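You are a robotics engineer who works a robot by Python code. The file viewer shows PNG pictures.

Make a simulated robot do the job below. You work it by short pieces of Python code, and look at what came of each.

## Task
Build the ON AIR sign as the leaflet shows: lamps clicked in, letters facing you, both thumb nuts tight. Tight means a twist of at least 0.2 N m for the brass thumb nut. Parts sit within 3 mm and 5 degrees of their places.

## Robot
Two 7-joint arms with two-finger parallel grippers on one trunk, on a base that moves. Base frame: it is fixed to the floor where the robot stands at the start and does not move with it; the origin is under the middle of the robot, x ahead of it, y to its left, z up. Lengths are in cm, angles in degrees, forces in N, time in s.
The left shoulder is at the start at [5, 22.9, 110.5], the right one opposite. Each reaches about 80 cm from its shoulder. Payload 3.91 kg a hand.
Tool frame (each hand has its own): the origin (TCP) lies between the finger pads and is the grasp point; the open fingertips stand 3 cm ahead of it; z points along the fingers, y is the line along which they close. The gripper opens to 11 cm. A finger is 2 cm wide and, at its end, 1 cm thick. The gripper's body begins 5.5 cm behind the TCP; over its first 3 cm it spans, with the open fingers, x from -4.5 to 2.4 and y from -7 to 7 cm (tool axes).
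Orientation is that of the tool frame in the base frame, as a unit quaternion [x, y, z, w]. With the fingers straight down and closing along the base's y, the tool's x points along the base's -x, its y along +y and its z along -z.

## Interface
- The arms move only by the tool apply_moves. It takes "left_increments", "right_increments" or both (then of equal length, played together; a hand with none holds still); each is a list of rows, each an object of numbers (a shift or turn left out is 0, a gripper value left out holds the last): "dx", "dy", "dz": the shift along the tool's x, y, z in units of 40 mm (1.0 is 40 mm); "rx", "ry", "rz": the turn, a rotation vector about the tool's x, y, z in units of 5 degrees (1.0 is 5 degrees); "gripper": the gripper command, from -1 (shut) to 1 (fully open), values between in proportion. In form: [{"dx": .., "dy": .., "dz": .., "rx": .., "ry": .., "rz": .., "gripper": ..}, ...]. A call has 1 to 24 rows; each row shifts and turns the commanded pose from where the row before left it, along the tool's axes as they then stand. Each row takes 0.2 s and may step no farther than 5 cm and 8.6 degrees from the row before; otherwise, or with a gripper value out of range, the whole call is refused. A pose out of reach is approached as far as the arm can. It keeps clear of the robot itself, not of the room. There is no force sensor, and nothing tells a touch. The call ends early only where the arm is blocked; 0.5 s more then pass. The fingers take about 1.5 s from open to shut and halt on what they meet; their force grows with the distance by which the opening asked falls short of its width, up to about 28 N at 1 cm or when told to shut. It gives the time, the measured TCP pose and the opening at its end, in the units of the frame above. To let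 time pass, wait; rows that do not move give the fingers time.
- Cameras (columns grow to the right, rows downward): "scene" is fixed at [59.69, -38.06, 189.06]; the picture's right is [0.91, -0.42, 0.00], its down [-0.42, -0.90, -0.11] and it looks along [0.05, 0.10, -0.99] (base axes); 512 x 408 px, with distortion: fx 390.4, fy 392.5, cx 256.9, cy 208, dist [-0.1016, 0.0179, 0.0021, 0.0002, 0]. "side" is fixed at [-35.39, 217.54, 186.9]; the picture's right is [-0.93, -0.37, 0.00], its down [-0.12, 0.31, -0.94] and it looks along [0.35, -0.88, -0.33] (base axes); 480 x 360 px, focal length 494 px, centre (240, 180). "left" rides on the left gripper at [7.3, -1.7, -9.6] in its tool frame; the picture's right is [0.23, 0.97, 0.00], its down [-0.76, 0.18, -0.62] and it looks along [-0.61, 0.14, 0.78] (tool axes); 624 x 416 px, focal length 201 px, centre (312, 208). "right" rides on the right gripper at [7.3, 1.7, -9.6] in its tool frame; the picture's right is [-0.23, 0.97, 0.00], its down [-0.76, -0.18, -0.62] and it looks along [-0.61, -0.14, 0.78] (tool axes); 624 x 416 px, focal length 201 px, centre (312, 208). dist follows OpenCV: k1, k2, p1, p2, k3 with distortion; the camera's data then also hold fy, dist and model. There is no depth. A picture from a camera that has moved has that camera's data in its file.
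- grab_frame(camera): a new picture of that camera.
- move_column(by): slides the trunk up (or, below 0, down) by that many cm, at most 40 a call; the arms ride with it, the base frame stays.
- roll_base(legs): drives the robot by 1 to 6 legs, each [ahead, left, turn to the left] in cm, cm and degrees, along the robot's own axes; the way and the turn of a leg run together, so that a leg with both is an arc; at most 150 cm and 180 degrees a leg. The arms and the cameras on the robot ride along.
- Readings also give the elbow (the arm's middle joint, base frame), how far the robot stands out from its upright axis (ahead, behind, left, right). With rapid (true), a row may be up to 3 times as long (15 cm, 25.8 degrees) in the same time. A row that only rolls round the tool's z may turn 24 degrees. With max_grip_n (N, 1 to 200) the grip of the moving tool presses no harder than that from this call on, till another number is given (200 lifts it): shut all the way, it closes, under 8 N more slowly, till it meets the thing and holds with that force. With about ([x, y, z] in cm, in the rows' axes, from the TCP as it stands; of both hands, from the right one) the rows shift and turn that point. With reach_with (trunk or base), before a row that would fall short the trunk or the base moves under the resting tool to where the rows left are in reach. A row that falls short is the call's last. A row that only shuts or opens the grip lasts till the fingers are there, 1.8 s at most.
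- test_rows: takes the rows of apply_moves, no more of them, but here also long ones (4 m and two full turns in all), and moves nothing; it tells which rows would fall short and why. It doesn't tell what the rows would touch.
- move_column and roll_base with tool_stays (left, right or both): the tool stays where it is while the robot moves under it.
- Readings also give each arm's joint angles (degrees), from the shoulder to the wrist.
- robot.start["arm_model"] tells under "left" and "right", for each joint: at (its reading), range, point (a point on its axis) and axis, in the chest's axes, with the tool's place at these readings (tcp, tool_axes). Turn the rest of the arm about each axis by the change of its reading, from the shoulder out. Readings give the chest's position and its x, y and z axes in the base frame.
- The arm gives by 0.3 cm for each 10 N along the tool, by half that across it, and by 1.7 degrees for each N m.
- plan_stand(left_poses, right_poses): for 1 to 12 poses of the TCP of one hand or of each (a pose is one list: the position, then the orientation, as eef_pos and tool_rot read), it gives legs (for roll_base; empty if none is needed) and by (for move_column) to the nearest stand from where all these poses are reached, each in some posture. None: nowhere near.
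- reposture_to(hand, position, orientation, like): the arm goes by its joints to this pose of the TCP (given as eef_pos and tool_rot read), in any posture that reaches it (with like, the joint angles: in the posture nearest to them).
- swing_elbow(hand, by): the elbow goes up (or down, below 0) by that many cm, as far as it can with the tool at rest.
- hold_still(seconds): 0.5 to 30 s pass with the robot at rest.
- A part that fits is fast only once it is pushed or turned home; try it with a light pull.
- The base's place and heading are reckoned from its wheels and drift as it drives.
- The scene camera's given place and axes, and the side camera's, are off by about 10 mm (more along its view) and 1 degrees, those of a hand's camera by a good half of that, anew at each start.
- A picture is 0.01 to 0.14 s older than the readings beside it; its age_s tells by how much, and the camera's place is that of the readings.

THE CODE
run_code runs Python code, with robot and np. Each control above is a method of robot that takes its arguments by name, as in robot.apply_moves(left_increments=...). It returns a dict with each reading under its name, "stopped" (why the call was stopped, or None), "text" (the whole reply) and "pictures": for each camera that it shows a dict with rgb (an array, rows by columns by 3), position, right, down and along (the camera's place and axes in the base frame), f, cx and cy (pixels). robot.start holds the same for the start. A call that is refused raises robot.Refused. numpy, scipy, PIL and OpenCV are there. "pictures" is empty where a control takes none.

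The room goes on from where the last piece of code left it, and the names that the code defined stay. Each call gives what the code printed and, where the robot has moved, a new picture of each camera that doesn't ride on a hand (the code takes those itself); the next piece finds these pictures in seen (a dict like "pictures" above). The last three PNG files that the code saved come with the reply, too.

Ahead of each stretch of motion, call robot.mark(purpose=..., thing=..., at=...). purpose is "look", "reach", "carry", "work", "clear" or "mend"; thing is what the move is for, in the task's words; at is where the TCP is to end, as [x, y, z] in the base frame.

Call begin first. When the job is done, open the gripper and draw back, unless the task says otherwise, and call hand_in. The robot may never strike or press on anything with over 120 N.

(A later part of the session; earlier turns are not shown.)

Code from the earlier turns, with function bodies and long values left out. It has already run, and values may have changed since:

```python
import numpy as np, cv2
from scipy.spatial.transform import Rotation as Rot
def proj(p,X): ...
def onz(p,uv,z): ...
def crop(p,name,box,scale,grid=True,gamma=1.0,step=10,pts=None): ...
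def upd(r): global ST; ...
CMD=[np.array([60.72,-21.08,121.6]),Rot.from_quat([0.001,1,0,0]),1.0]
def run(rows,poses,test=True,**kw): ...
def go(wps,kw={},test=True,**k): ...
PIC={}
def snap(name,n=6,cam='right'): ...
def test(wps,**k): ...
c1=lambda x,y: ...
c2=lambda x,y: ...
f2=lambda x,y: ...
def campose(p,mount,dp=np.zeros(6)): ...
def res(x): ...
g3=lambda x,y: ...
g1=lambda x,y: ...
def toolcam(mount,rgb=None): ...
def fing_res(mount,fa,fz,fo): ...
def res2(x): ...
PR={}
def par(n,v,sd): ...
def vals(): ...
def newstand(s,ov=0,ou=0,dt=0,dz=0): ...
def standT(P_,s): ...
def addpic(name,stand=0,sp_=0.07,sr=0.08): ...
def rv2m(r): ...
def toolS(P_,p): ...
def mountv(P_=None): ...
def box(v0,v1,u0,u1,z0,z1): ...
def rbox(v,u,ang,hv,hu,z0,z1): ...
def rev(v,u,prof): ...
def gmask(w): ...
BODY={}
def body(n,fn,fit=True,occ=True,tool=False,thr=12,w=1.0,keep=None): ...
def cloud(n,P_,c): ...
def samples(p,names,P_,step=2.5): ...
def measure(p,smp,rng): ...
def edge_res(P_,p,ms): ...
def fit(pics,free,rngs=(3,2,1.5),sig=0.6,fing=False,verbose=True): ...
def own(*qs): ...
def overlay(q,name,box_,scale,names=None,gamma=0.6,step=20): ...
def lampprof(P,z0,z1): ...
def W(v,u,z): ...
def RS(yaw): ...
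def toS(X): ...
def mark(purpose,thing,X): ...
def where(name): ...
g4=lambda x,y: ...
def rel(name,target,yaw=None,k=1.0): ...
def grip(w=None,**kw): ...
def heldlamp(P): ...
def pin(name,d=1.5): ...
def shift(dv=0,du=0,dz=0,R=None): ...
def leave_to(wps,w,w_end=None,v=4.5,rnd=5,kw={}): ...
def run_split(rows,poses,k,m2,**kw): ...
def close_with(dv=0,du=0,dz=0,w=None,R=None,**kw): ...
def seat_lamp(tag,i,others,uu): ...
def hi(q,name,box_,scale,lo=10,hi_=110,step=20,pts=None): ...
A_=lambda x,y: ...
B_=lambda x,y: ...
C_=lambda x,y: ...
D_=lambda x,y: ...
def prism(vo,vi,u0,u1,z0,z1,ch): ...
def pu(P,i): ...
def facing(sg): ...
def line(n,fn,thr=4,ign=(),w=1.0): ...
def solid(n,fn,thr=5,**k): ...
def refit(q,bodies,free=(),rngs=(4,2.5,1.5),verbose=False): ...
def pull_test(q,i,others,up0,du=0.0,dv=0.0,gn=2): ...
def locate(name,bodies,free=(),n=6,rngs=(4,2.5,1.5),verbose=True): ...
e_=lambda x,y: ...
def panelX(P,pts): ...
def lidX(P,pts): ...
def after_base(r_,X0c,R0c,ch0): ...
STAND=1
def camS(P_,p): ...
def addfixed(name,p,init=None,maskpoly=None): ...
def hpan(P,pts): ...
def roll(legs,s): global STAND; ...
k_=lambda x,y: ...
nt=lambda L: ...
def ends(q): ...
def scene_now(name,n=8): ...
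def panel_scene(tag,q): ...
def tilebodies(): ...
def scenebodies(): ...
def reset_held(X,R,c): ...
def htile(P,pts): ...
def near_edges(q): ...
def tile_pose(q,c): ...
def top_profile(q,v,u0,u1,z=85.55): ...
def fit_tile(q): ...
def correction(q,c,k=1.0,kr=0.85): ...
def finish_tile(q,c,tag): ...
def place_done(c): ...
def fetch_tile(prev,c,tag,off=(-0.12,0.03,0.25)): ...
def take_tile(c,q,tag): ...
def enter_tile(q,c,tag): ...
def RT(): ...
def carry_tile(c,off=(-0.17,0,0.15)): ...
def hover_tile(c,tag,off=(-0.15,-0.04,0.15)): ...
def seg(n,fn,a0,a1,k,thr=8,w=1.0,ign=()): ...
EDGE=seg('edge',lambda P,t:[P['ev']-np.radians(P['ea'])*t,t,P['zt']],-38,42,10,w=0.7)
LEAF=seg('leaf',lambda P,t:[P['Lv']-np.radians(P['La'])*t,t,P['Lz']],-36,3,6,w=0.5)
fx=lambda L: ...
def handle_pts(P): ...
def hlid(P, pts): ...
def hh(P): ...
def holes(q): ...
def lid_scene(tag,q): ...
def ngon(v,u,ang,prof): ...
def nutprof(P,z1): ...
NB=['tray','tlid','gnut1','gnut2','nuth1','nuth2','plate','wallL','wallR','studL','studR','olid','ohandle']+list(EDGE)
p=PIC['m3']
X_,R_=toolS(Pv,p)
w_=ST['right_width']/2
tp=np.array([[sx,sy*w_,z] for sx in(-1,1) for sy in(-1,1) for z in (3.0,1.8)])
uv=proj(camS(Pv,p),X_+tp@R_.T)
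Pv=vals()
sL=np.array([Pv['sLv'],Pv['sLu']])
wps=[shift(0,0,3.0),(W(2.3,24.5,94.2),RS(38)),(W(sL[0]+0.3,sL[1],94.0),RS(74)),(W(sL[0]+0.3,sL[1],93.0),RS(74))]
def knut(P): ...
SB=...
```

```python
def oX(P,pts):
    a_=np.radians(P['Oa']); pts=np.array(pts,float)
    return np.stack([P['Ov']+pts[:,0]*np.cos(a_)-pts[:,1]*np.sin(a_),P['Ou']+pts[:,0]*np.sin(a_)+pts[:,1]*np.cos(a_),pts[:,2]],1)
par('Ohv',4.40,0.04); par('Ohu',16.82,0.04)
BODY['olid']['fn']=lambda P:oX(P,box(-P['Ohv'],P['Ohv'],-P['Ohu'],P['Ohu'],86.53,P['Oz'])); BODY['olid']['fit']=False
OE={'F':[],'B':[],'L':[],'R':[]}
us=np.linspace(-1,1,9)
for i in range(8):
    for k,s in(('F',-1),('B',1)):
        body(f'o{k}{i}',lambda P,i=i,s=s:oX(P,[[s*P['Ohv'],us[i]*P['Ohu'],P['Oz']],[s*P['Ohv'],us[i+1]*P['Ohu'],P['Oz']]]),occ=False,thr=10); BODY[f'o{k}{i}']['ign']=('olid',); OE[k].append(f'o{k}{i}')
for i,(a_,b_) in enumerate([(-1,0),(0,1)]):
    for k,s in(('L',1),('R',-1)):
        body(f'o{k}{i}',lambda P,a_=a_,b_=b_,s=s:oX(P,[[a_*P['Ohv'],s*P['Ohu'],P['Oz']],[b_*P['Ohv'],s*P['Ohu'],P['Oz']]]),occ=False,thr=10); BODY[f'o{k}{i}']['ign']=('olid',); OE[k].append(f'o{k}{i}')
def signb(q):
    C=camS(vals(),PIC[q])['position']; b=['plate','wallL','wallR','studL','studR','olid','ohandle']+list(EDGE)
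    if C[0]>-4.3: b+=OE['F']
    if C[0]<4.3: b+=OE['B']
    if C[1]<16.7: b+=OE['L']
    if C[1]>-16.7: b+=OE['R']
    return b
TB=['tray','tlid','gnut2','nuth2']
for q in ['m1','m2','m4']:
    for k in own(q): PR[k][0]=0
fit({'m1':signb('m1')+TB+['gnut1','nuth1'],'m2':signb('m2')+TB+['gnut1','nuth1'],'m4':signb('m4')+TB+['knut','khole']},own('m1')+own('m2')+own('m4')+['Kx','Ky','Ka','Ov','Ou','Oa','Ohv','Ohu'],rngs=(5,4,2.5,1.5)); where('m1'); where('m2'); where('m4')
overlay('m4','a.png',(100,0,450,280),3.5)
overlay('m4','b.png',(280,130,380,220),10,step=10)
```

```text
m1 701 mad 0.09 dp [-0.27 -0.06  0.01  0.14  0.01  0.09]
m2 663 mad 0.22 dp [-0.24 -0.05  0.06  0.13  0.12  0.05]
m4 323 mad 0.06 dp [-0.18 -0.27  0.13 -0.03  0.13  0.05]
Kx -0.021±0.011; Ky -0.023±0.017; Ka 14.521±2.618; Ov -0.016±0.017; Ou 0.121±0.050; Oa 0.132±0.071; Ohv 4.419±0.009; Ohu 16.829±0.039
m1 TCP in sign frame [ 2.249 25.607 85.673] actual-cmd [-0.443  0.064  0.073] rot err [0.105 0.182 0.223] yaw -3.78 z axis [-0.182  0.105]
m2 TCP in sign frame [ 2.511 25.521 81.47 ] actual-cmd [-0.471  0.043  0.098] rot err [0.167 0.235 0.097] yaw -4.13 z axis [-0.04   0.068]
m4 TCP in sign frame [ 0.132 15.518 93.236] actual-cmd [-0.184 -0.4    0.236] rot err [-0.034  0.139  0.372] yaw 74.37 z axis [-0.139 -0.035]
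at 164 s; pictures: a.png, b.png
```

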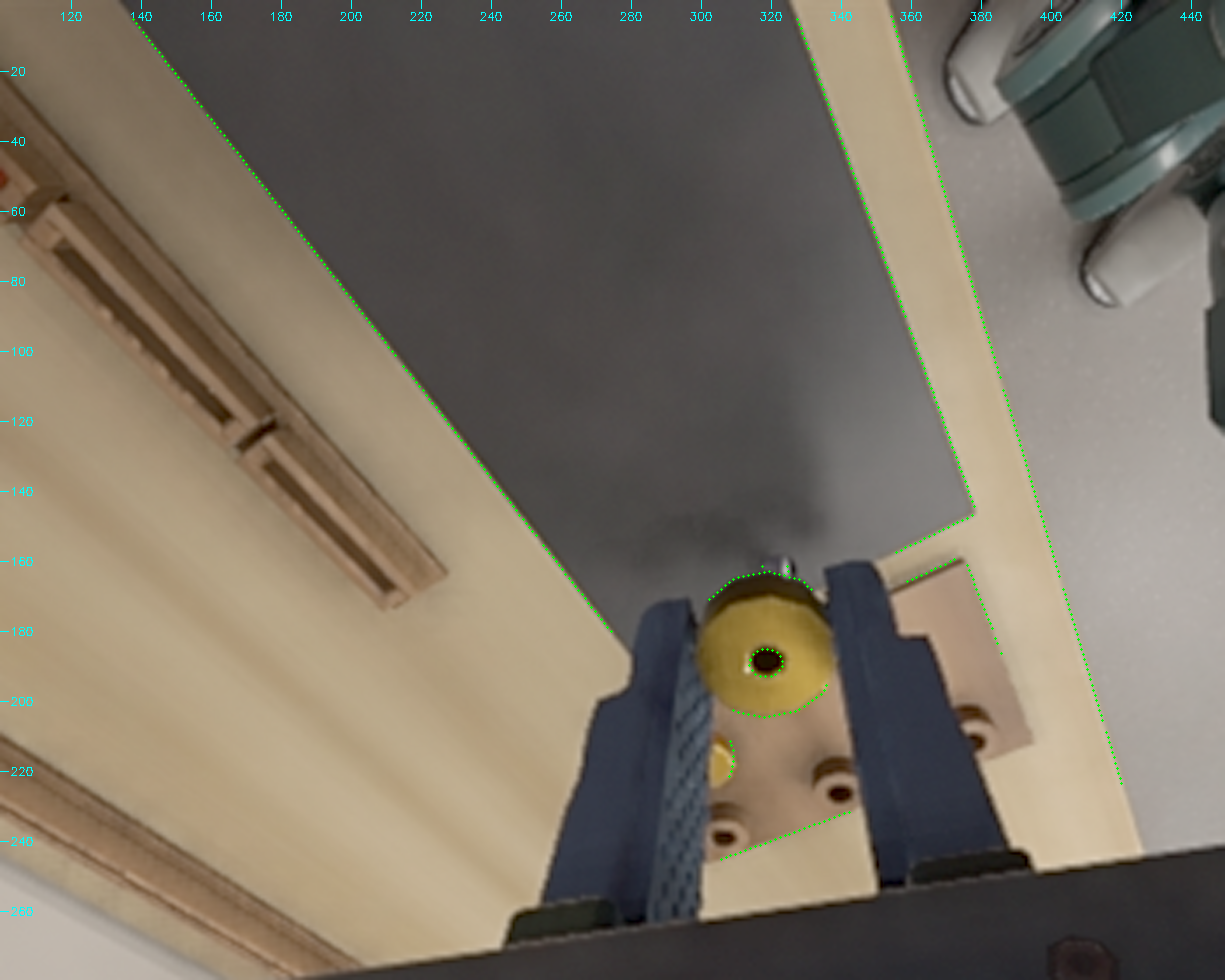

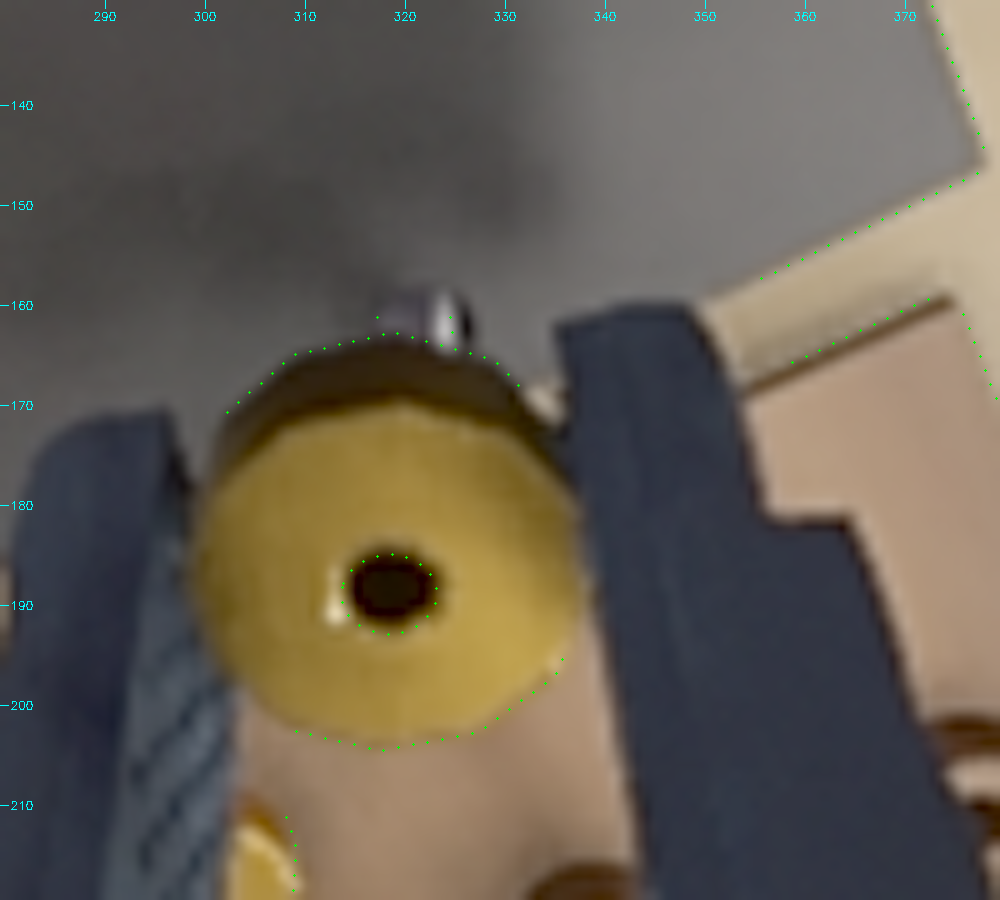

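```python
Pv=vals()
def stretch(p,box_,lo,hi,name,scale,pts=None,step=10):
    q={'rgb':(np.clip((p['rgb'].astype(np.float32)-lo)/(hi-lo),0,1)*255).astype(np.uint8)}
    return crop(q,name,box_,scale,pts=pts,step=step)
def circ(v,u,r,z,n=12): a_=np.linspace(0,2*np.pi,n,endpoint=False); return np.stack([v+r*np.cos(a_),u+r*np.sin(a_),0*a_+z],1)
c4=camS(Pv,PIC['m4'])
stretch(PIC['m4'],(305,148,340,175),20,130,'a.png',30,pts=proj(c4,circ(sL[0],sL[1],0.3,87.0)),step=5)
# bright bevel line of the lid's end in m1, m2
from scipy.ndimage import map_coordinates
res=[]
for q in ['m1','m2']:
    c=camS(Pv,PIC[q]); g=PIC[q]['rgb'].astype(float).mean(2); o=[]
    for v in np.linspace(-4,2.5,27):
        zs=np.linspace(86.2,87.4,121); uv=proj(c,np.stack([0*zs+v,0*zs+16.82,zs],1))
        if uv.min()<2 or uv[:,1].max()>410: continue
        qi=np.round(uv).astype(int)
        if PIC[q]['mask'][qi[:,1],qi[:,0]].any(): continue
        o.append(map_coordinates(g,[uv[:,1],uv[:,0]],order=3))
    o=np.array(o); print(q,len(o),c['position'])
    if len(o): 
        m_=np.median(o,0); print(np.round(m_[::3],1)); print('peak z',zs[np.argmax(m_)])
c1=camS(Pv,PIC['m1'])
stretch(PIC['m1'],(105,215,150,260),30,220,'b.png',22,pts=proj(c1,np.r_[circ(sL[0],sL[1],0.3,87.0),circ(sL[0],sL[1],0.3,88.15)]),step=5)
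crop(PIC['m2'],'c.png',(0,0,624,416),2,gamma=0.6,step=50)
```

```text
m1 27 [-4.521 27.297 94.534]
[41.4 41.3 41.3 41.2 41.1 40.9 40.9 41.1 41.6 41.5 40.1 38.3 37.8 38.3 39.  39.3 39.4 39.4 39.3 39.1 38.9 39.  39.1 39.3 40.4 44.2 47.9 47.2 43.6 41.2 41.1
 41.4 41.9 41.9 41.7 41.7 41.6 42.  42.  42.  41.7]
peak z 86.99000000000001
m2 14 [-4.27  27.259 90.313]
[35.5 35.3 35.2 34.6 34.7 34.4 33.8 33.6 33.1 32.9 33.7 32.2 29.3 30.2 32.4 32.6 32.7 32.8 33.2 32.8 32.8 32.9 32.8 32.9 32.8 33.1 34.  36.6 42.4 45.5 45.8
 45.9 46.  46.3 46.1 45.9 45.8 46.2 45.8 46.  46.3]
peak z 87.30000000000001
at 164 s; pictures: a.png, b.png, c.png
```

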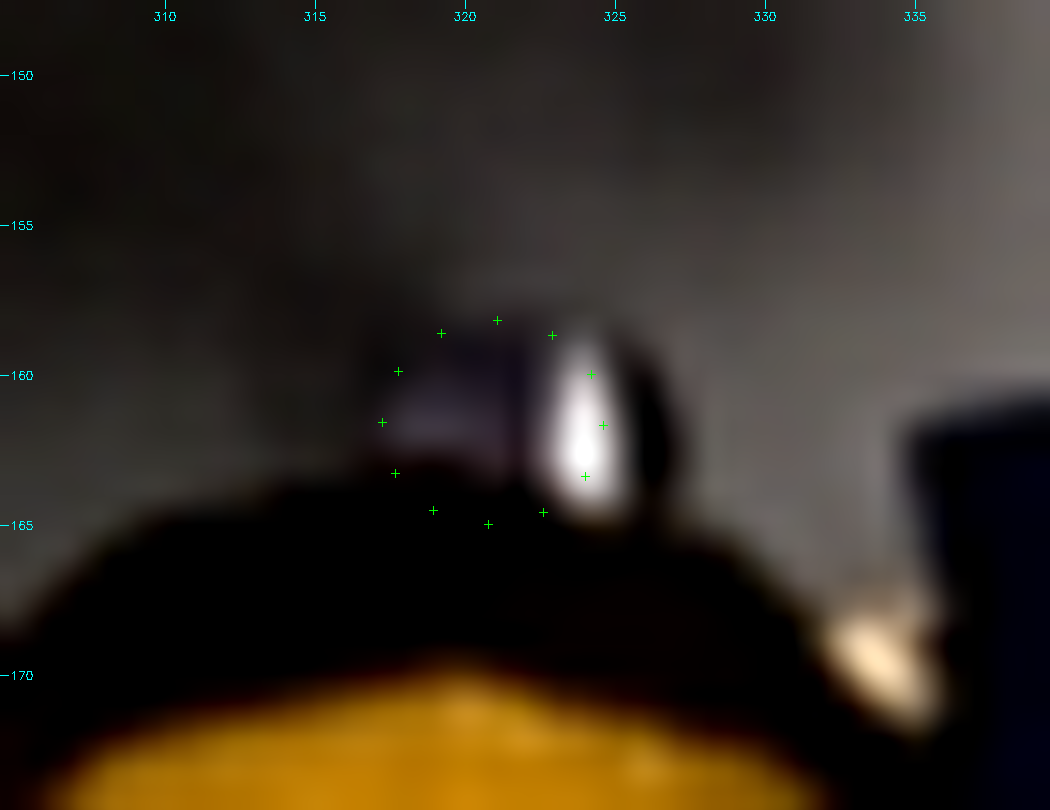

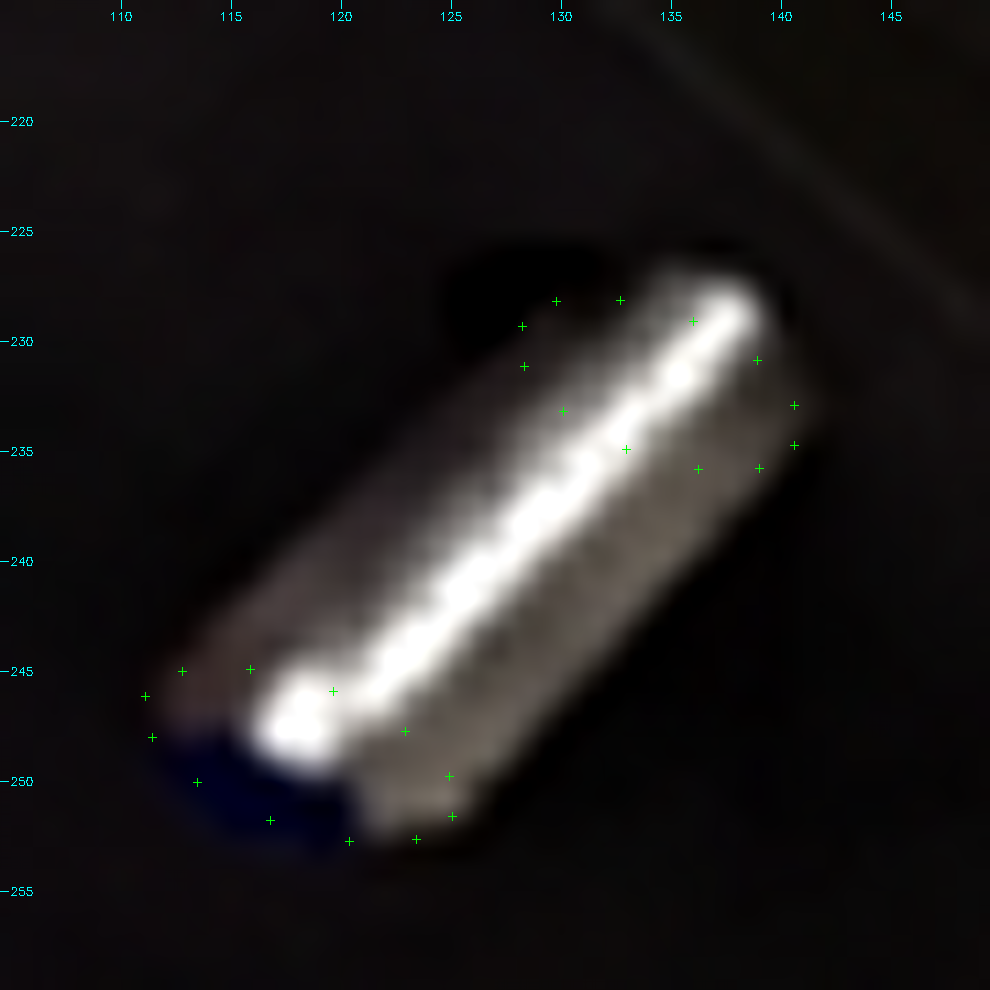

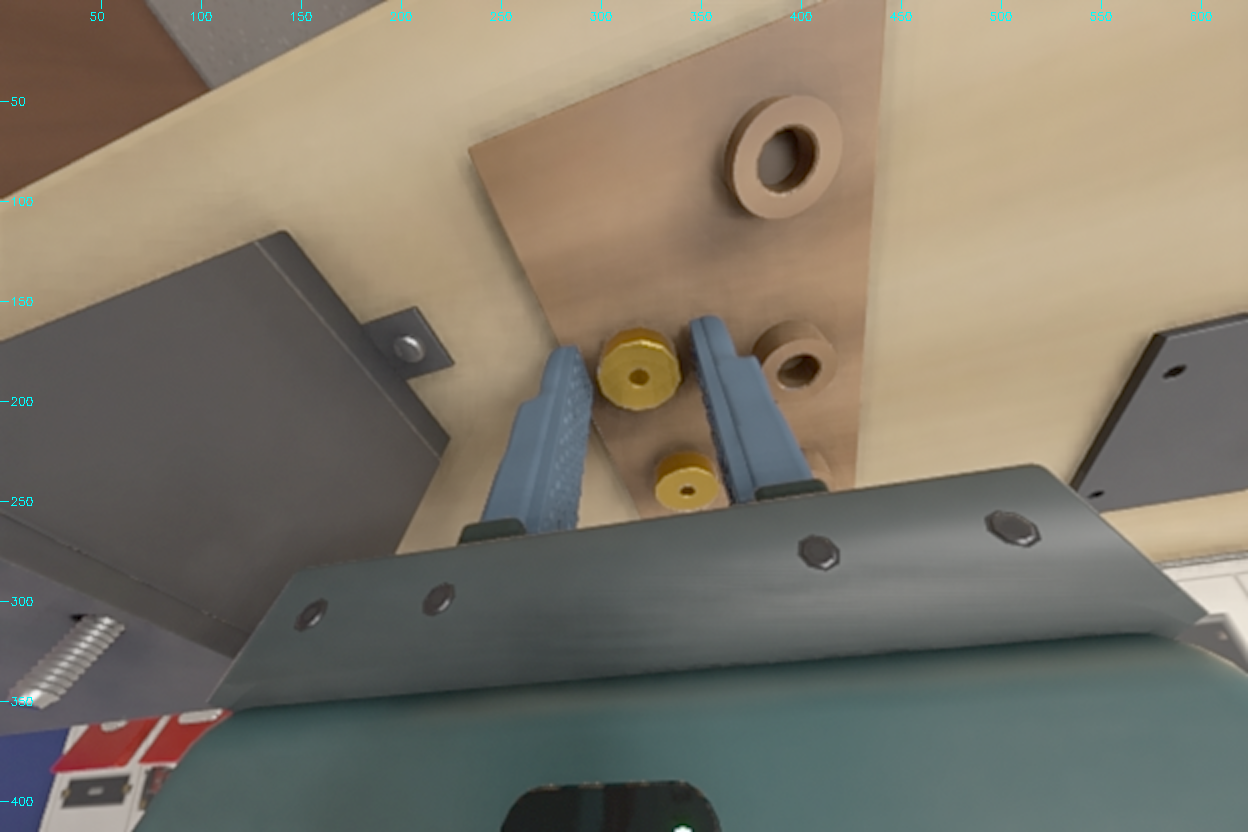

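```python
for i,v in enumerate([-2,4,10]):
    par(f'G{i}v',v,0.4); par(f'G{i}u',30.45,0.4)
    body(f'ring{i}',lambda P,i=i:rev(P[f'G{i}v'],P[f'G{i}u'],[(P['Gri'],P['Gz'])]),occ=False,thr=8,w=0.7)
par('Gri',0.7,0.1); par('Gz',79.4,0.3)
Pv=vals()
for q,uvs in [('m1',[(371.5,77),(380,159.5)]),('m2',[(393.3,79),(399,184.5)]),('m4',[(377.5,211),(340,226),(306.5,239)])]:
    c=camS(Pv,PIC[q]); print(q,[np.round(onz(c,uv,79.4),2) for uv in uvs])
overlay('m4','a.png',(0,0,450,280),2.8,names=signb('m4')+TB+['tileE','tileC','lidrack']+list(LEAF))
crop(PIC['m4'],'b.png',(290,150,410,260),9,gamma=0.9)
```

```text
m1 [array([-2.02, 30.43, 79.4 ]), array([ 3.85, 30.41, 79.4 ])]
m2 [array([-2.05, 30.44, 79.4 ]), array([ 3.92, 30.44, 79.4 ])]
m4 [array([-2.14, 30.27, 79.4 ]), array([ 3.91, 30.4 , 79.4 ]), array([ 9.98, 30.44, 79.4 ])]
at 164 s; pictures: a.png, b.png
```

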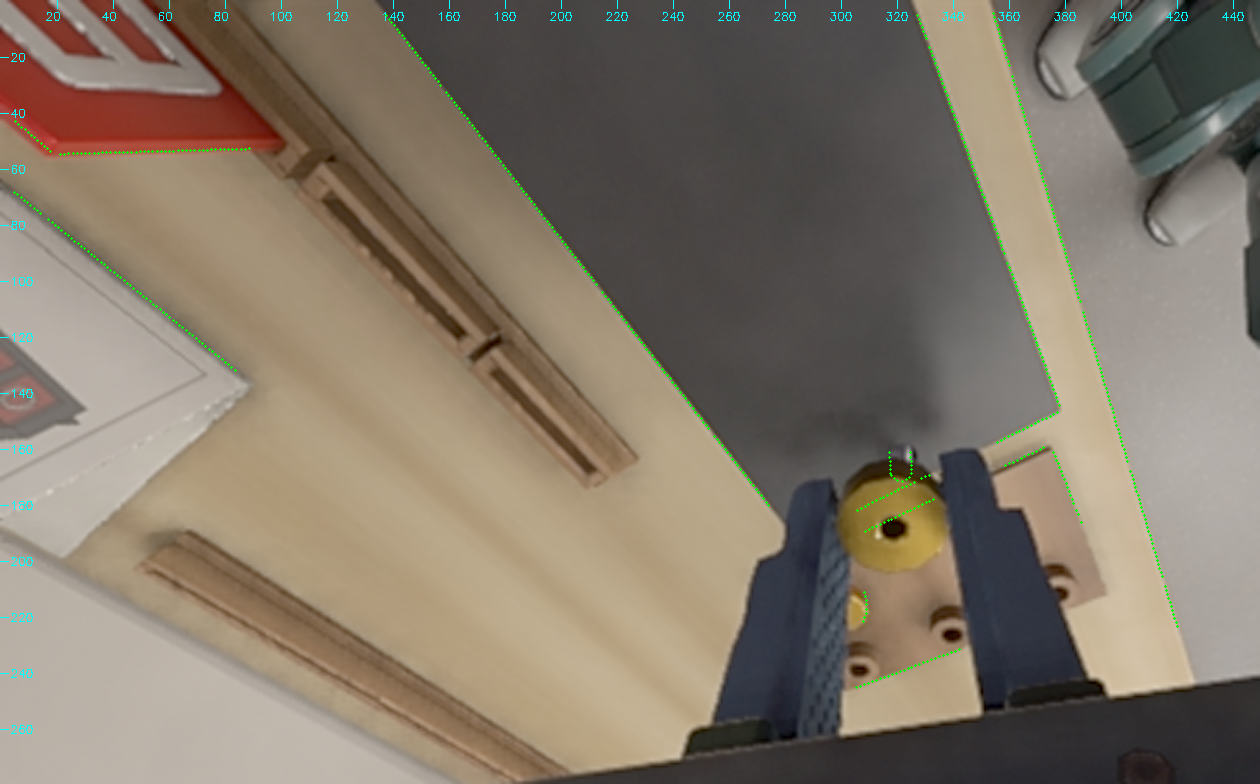

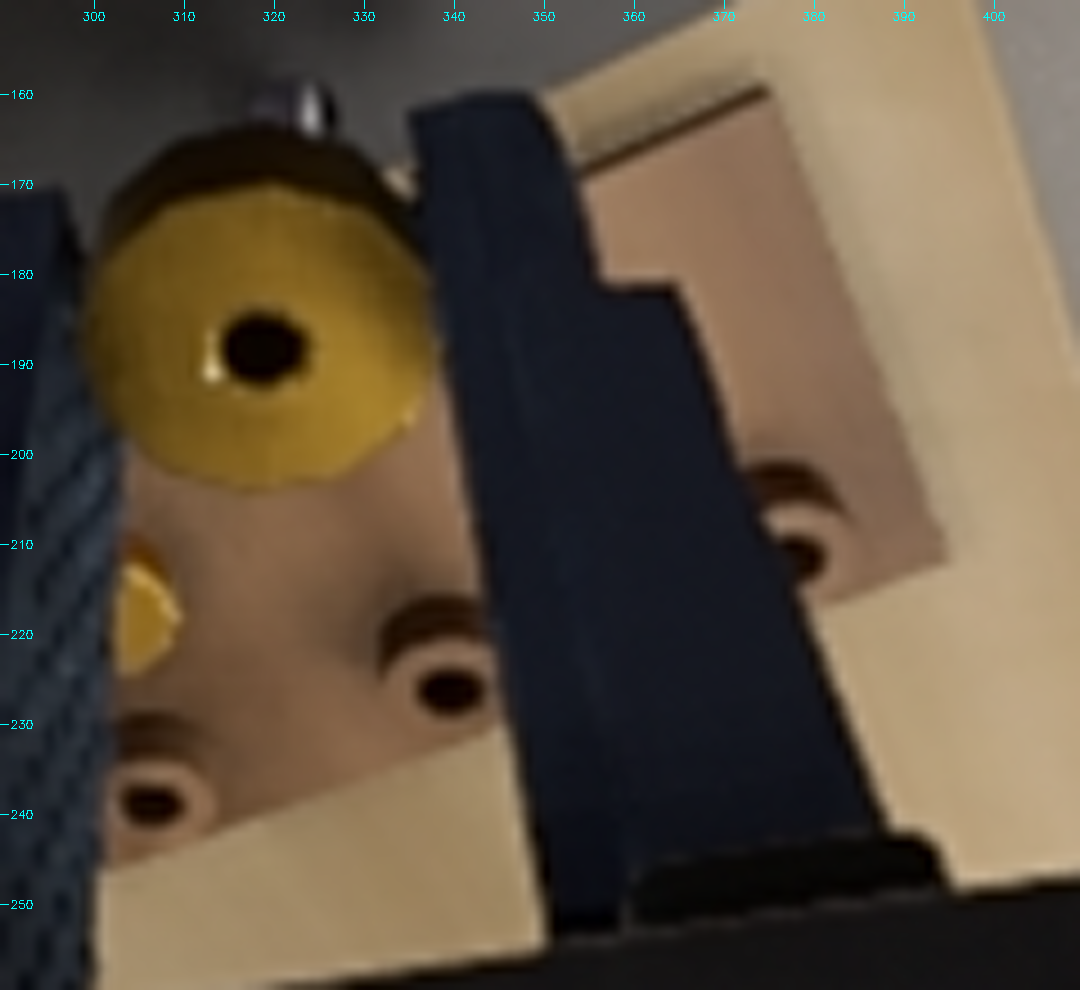

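```python
def LB(q,extra=()): return signb(q)+TB+['tileE','tileC']+list(LEAF)+list(extra)
def loc(name,extra=('knut','khole'),free=('Kx','Ky','Ka'),n=6,verbose=True):
    snap(name,n); addpic(name,STAND,sp_=0.15)
    if LAST[0] is not None:
        for i in range(6): PR[f'{name}_{i}'][0]=PR[f'{LAST[0]}_{i}'][0]
    fit({name:LB(name,extra)},own(name)+list(free),rngs=(5,3,2,1.5),verbose=verbose); LAST[0]=name
    return where(name)
LAST=['m4']
X_,R_=toolS(vals(),PIC['m4']); ko=R_@np.array([vals()['Kx'],vals()['Ky'],0])
tgt=(sL[0]-ko[0],sL[1]+0.03-ko[1],91.9); print(tgt)
go([rel('m4',tgt,yaw=74.3)],v=0.5)
loc('m5')
overlay('m5','a.png',(0,0,450,280),2.8)
```

```text
(np.float64(-0.011887312217303873), np.float64(15.934597134451305), 91.9)
 t 165.0 stop None | at [-0.05 16.56 91.89] meas-cmd [-0.02  0.06  0.18] rot [0.05 0.06 0.28] w 2.46 | q [94.2, 55.6, -119.3, 126.8, -104.2, 68.0, -161.3] elbow [ -0. -11. 123.] chest z 121.99
m5 375 mad 0.06 dp [-0.17 -0.29  0.1   0.1   0.22  0.05]
Kx 0.002±0.013; Ky -0.030±0.020; Ka 13.541±3.045
m5 TCP in sign frame [ 0.048 16.025 91.879] actual-cmd [-0.124 -0.31   0.215] rot err [0.032 0.322 0.281] yaw 74.21 z axis [-0.183  0.066]
at 165 s; pictures: scene, side, a.png
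```

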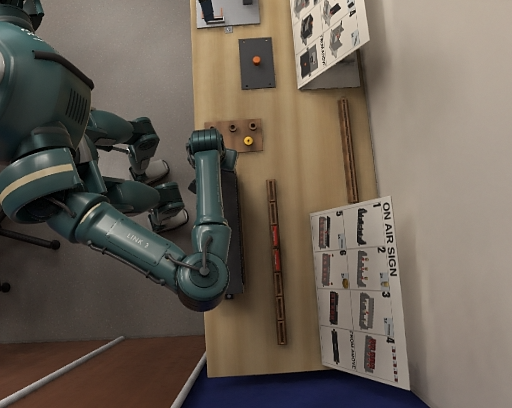

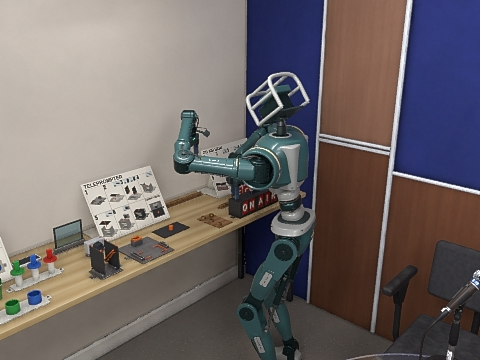

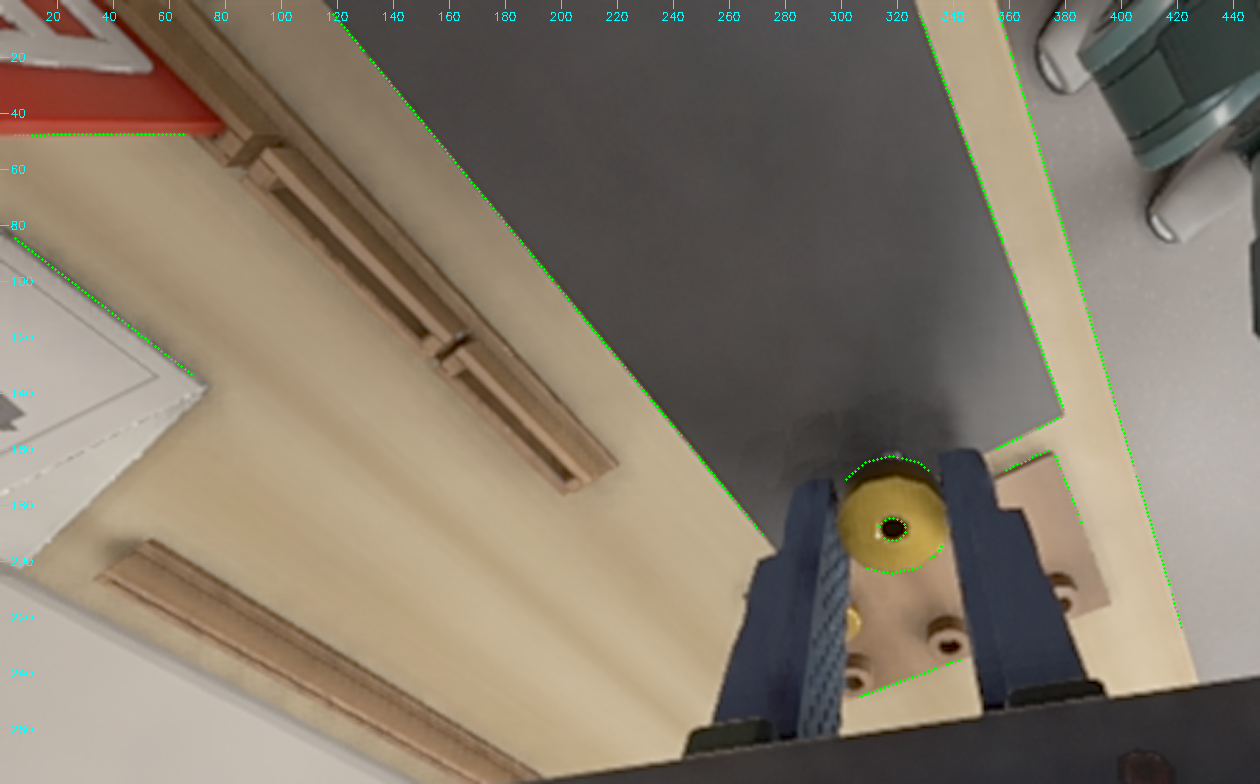

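```python
go([shift(-0.05,-0.07,-0.58)],v=0.3)
loc('m6')
Pv=vals(); c_=camS(Pv,PIC['m6'])
stretch(PIC['m6'],(290,145,350,210),10,170,'a.png',16,pts=proj(c_,circ(sL[0],sL[1],0.3,87.0)),step=5)
```

```text
t 166.0 stop None | at [-0.16 16.56 91.61] meas-cmd [-0.08  0.13  0.48] rot [0.05 0.06 0.28] w 2.46 | q [93.9, 55.5, -119.3, 126.7, -104.6, 67.9, -161.1] elbow [ -0. -11. 122.] chest z 122.0
m6 370 mad 0.07 dp [-0.22 -0.27  0.14  0.1   0.17  0.07]
Kx 0.015±0.015; Ky -0.040±0.022; Ka 13.959±3.666
m6 TCP in sign frame [-0.037 16.042 91.725] actual-cmd [-0.159 -0.223  0.64 ] rot err [0.051 0.215 0.312] yaw 74.24 z axis [-0.076  0.085]
at 166 s; pictures: scene, side, a.png
```

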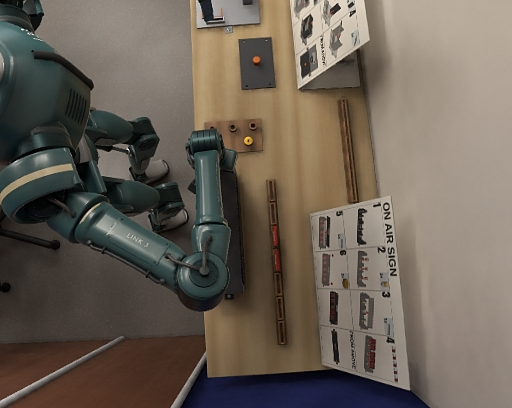

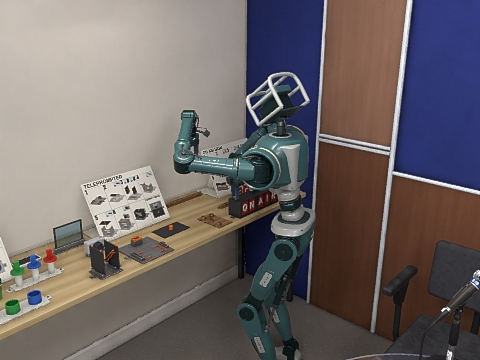

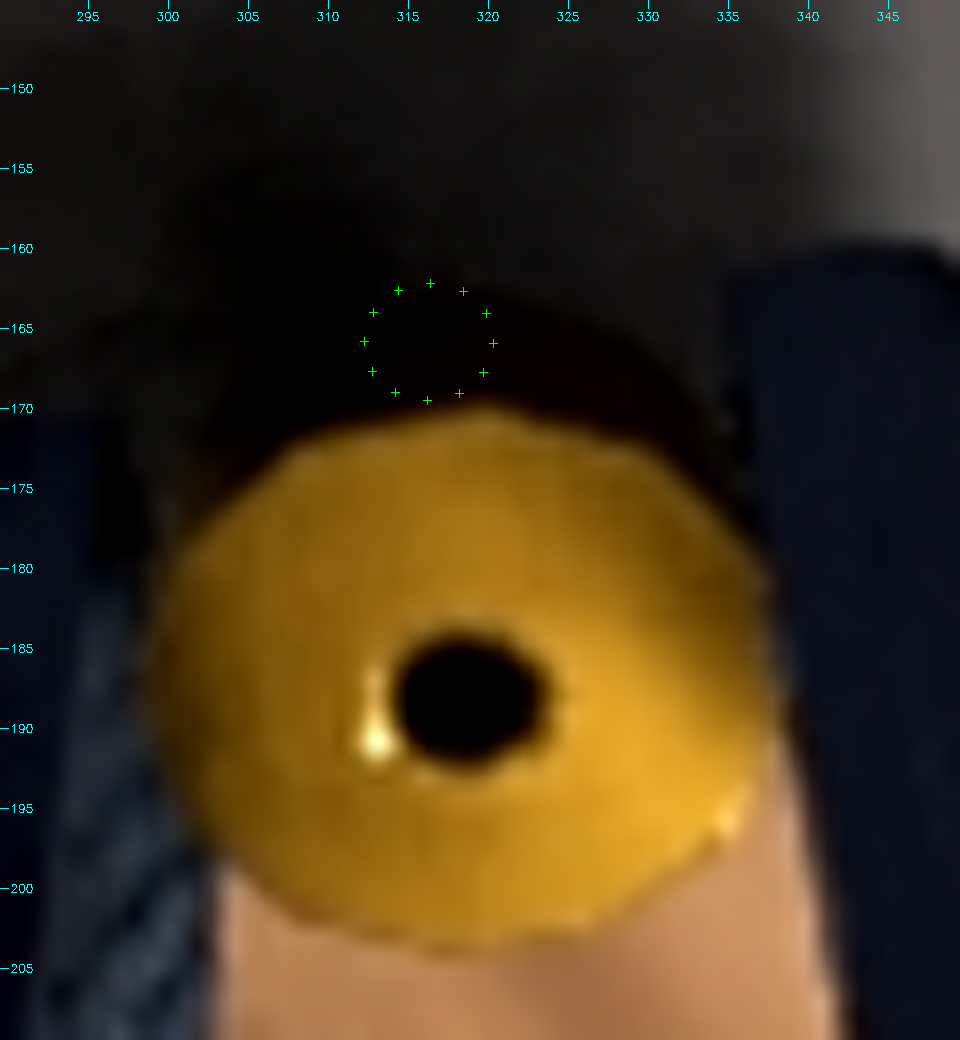

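```python
go([shift(0.0,-0.14,0.17)],v=0.3,nmin=1)
loc('m7')
```

```text
t 166.8 stop None | at [-0.19 16.42 91.56] meas-cmd [-0.11  0.14  0.26] rot [ 0.13 -0.02  0.28] w 2.46 | q [93.8, 55.9, -119.4, 127.0, -105.0, 67.8, -161.1] elbow [ -1. -11. 122.] chest z 121.95
m7 373 mad 0.08 dp [-0.15 -0.23  0.18  0.06  0.14  0.05]
Kx 0.001±0.014; Ky -0.023±0.018; Ka 13.118±3.132
m7 TCP in sign frame [-0.06  15.903 91.666] actual-cmd [-0.182 -0.222  0.411] rot err [0.119 0.18  0.32 ] yaw 74.25 z axis [-0.041  0.153]
at 167 s; pictures: scene, side
```

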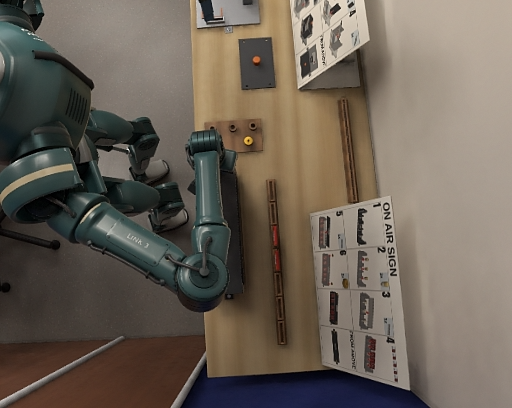

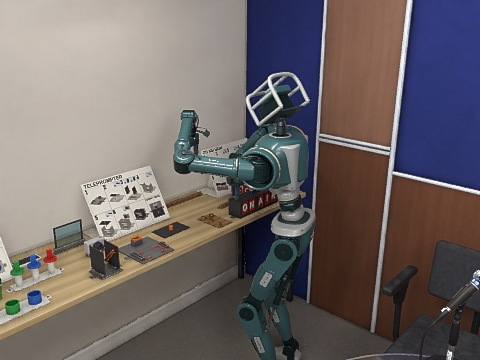

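```python
def rollrows(deg,dz0=0.0,dxy=(0,0),g0=None,start=None,top=23.5):
    """roll about the tool's z; the first, short row also carries a small shift (sign frame) and a gripper value"""
    X,R=(CMD[0].copy(),CMD[1]) if start is None else start
    s=np.sign(deg); a=abs(deg); steps=[min(8.0,a)]; a-=steps[0]
    if a>1e-6:
        n=1
        while True:
            w=np.ones(n)
            if n>=4: w[0]=0.75; w[-1]=0.45
            elif n>=2: w[-1]=0.6
            if a*w.max()/w.sum()<=top: break
            n+=1
        steps+=list(a*w/w.sum())
    o,A=standT(vals(),STAND); rows=[]; poses=[]
    for j,st in enumerate(steps):
        row=dict(rz=float(s*st/5))
        if j==0:
            d=A@np.array([dxy[0],dxy[1],dz0])
            if np.linalg.norm(d)>0:
                dd=R.inv().apply(d)/4; row.update(dx=float(dd[0]),dy=float(dd[1]),dz=float(dd[2])); X=X+d
            if g0 is not None: row['gripper']=g0
        R=R*Rot.from_rotvec([0,0,np.radians(s*st)]); rows.append(row); poses.append((X.copy(),R))
    return rows,poses
mark('work','brass thumb nut',W(sL[0],sL[1],91.5))
rows,poses=rollrows(325,dz0=-0.08,dxy=(0.03,0))
print([round(r['rz']*5,1) for r in rows])
run(rows,poses)
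loc('m8')
overlay('m8','a.png',(0,0,624,300),2)
```

```text
[8.0, 16.7, 22.3, 22.3, 22.3, 22.3, 22.3, 22.3, 22.3, 22.3, 22.3, 22.3, 22.3, 22.3, 22.3, 10.0]
 t 170.3 stop None | at [-0.36 16.42 91.32] meas-cmd [-0.31  0.14  0.1 ] rot [ 0.18 -0.21  0.12] w 2.46 | q [71.7, 59.6, -94.6, 127.1, -110.4, 79.5, 160.4] elbow [ -2. -13. 116.] chest z 121.99
m8 259 mad 0.20 dp [-0.12 -0.55  0.1   0.04  0.19  0.26]
Kx 0.006±0.012; Ky -0.008±0.020; Ka 13.700±2.782
m8 TCP in sign frame [-0.006 15.626 91.406] actual-cmd [-0.158 -0.499  0.231] rot err [ 0.099 -0.077  0.37 ] yaw 109.30 z axis [0.215 0.134]
at 170 s; pictures: scene, side, a.png
```

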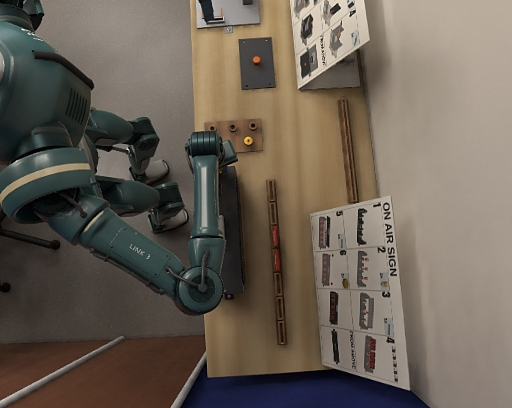

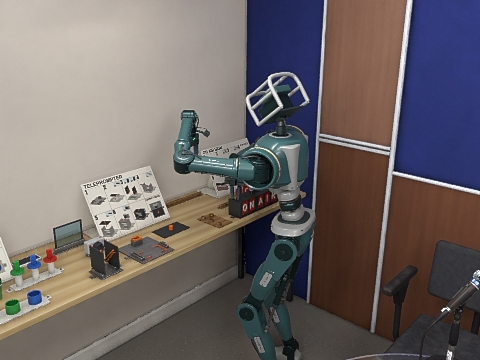

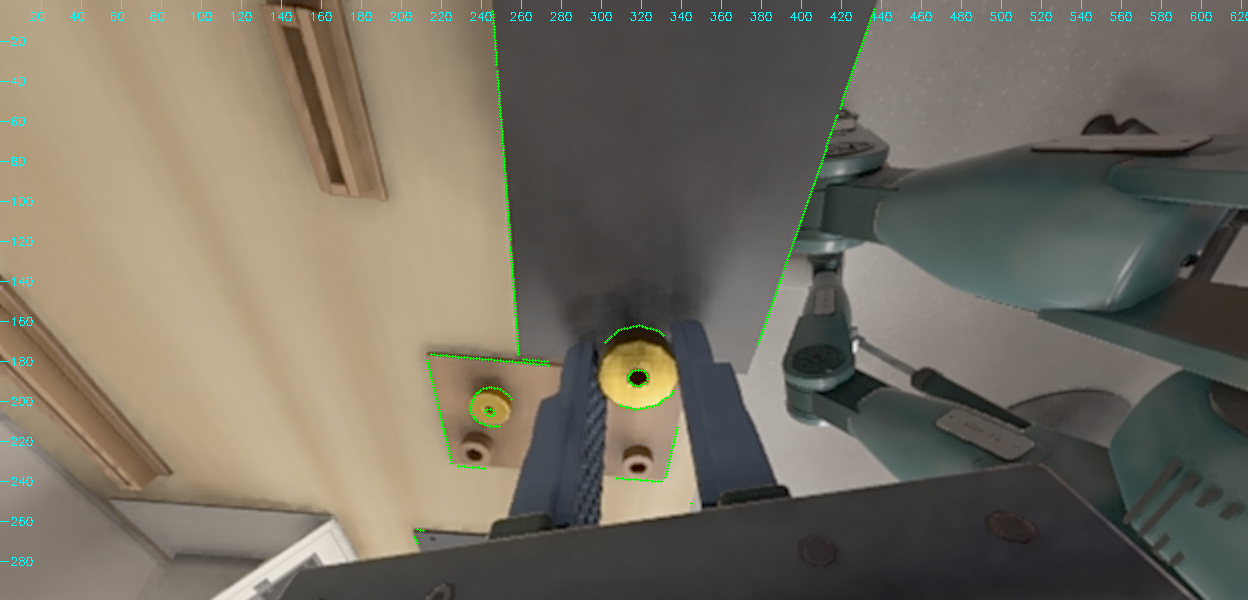

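```python
RG=['ring0','ring1','ring2']
for q in ['m1','m2']: pass
fit({'m1':RG,'m2':RG,'m4':RG+['knut'],'m5':RG+['knut']},['G0v','G0u','G1v','G1u','G2v','G2u','Gri','Gz'],rngs=(3,2,1.5))
for k in own('m8'): PR[k][0]=PR[k.replace('m8','m7')][0]
b=[x for x in LB('m8',['knut','khole']) if x not in OE['L']+['tlid']]+RG
fit({'m8':b},own('m8'),rngs=(4,3,2,1.5)); where('m8')
overlay('m8','a.png',(190,140,400,280),6,names=b+OE['L'])
crop(PIC['m8'],'b.png',(190,140,400,280),6,gamma=0.8)
```

```text
m1 49 mad 0.15 dp [-0.27 -0.06  0.01  0.14  0.01  0.09]
m2 52 mad 0.17 dp [-0.24 -0.05  0.06  0.13  0.12  0.05]
m4 36 mad 0.39 dp [-0.18 -0.27  0.13 -0.03  0.13  0.05]
m5 31 mad 0.35 dp [-0.17 -0.29  0.1   0.1   0.22  0.05]
G0v -2.041±0.015; G0u 30.406±0.019; G1v 3.934±0.045; G1u 30.407±0.026; G2v 10.045±0.106; G2u 30.333±0.134; Gri 0.664±0.006; Gz 79.476±0.066
m8 275 mad 0.16 dp [-0.04 -0.32  0.09 -0.03  0.2   0.28]

m8 TCP in sign frame [-0.01  15.866 91.397] actual-cmd [-0.162 -0.259  0.223] rot err [ 0.025 -0.092  0.392] yaw 109.32 z axis [0.231 0.06 ]
at 170 s; pictures: a.png, b.png
```

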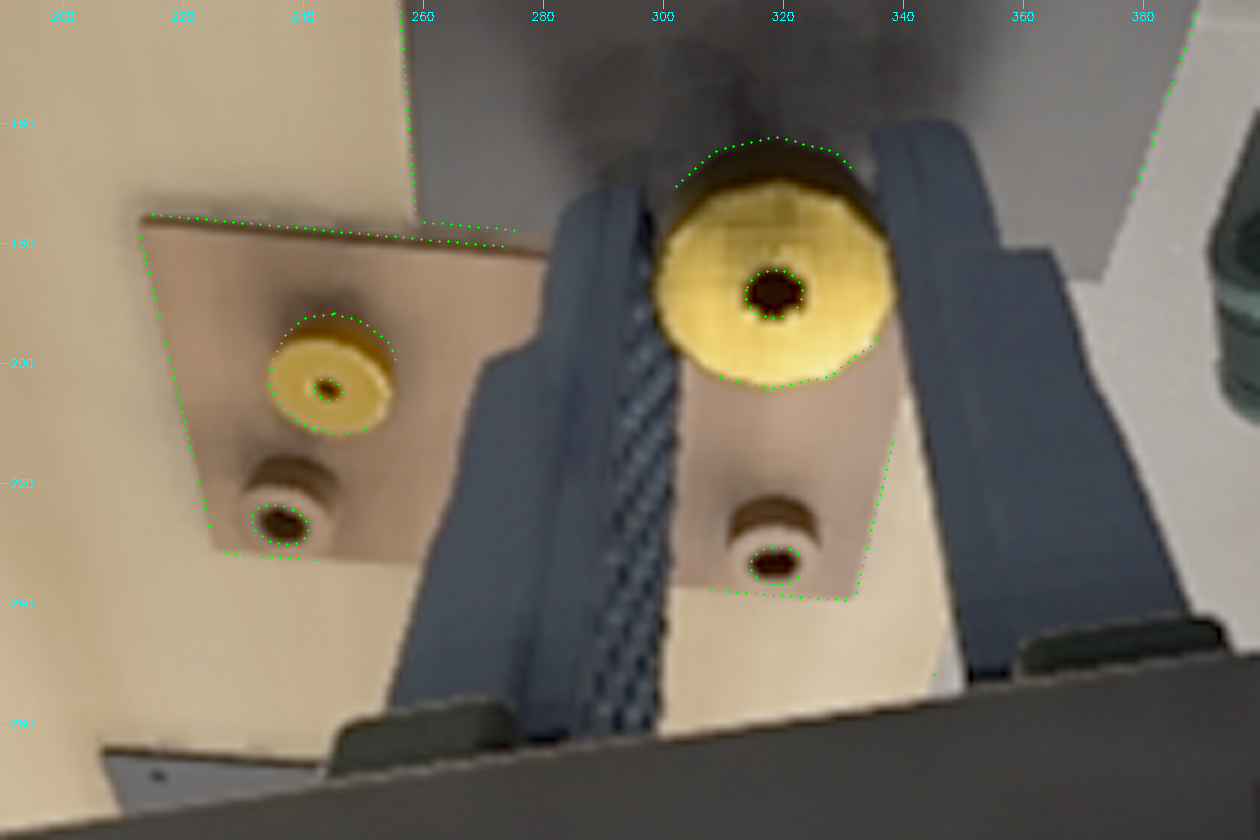

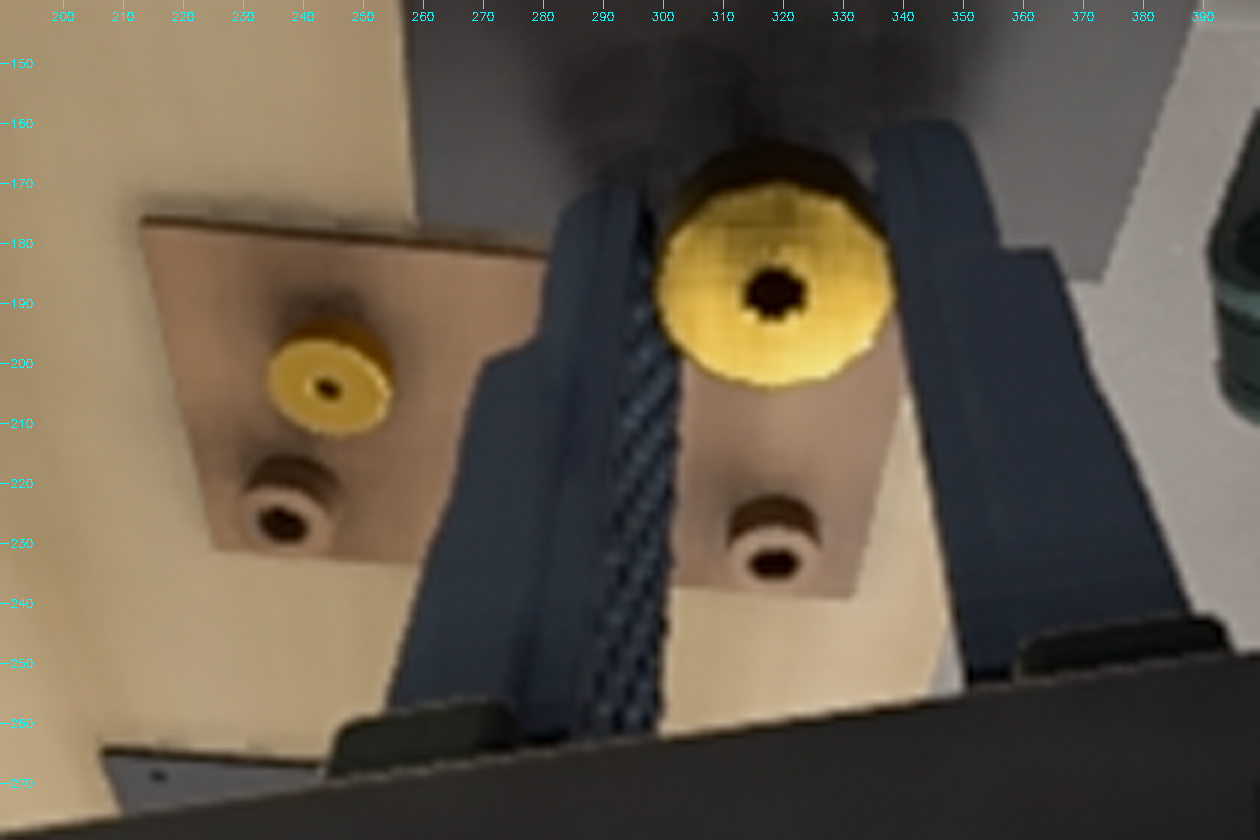

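```python
def LB(q,extra=()):
    b=signb(q)+['tray','gnut2','nuth2']+RG+['tileE','tileC']+list(LEAF)+list(extra)
    return [x for x in b if x not in SKIP]
SKIP=list(OE['L']); LAST[0]='m8'
grip(3.5)
PR['Kz'][2]=0.03
loc('m9')
crop(PIC['m9'],'a.png',(270,140,370,230),10,gamma=0.8)
```

```text
t 170.8 stop None | at [-0.37 16.41 91.32] meas-cmd [-0.32  0.12  0.1 ] rot [ 0.18 -0.21  0.12] w 3.52 | q [71.7, 59.6, -94.6, 127.1, -110.4, 79.5, 160.4] elbow [ -2. -13. 116.] chest z 121.99
m9 271 mad 0.14 dp [-0.11 -0.54  0.1   0.05  0.19  0.14]
Kx -0.239±0.016; Ky -0.126±0.013; Ka 18.631±2.515
m9 TCP in sign frame [-0.015 15.626 91.4  ] actual-cmd [-0.167 -0.499  0.226] rot err [ 0.106 -0.076  0.254] yaw 109.18 z axis [0.215 0.141]
at 171 s; pictures: scene, side, a.png
```

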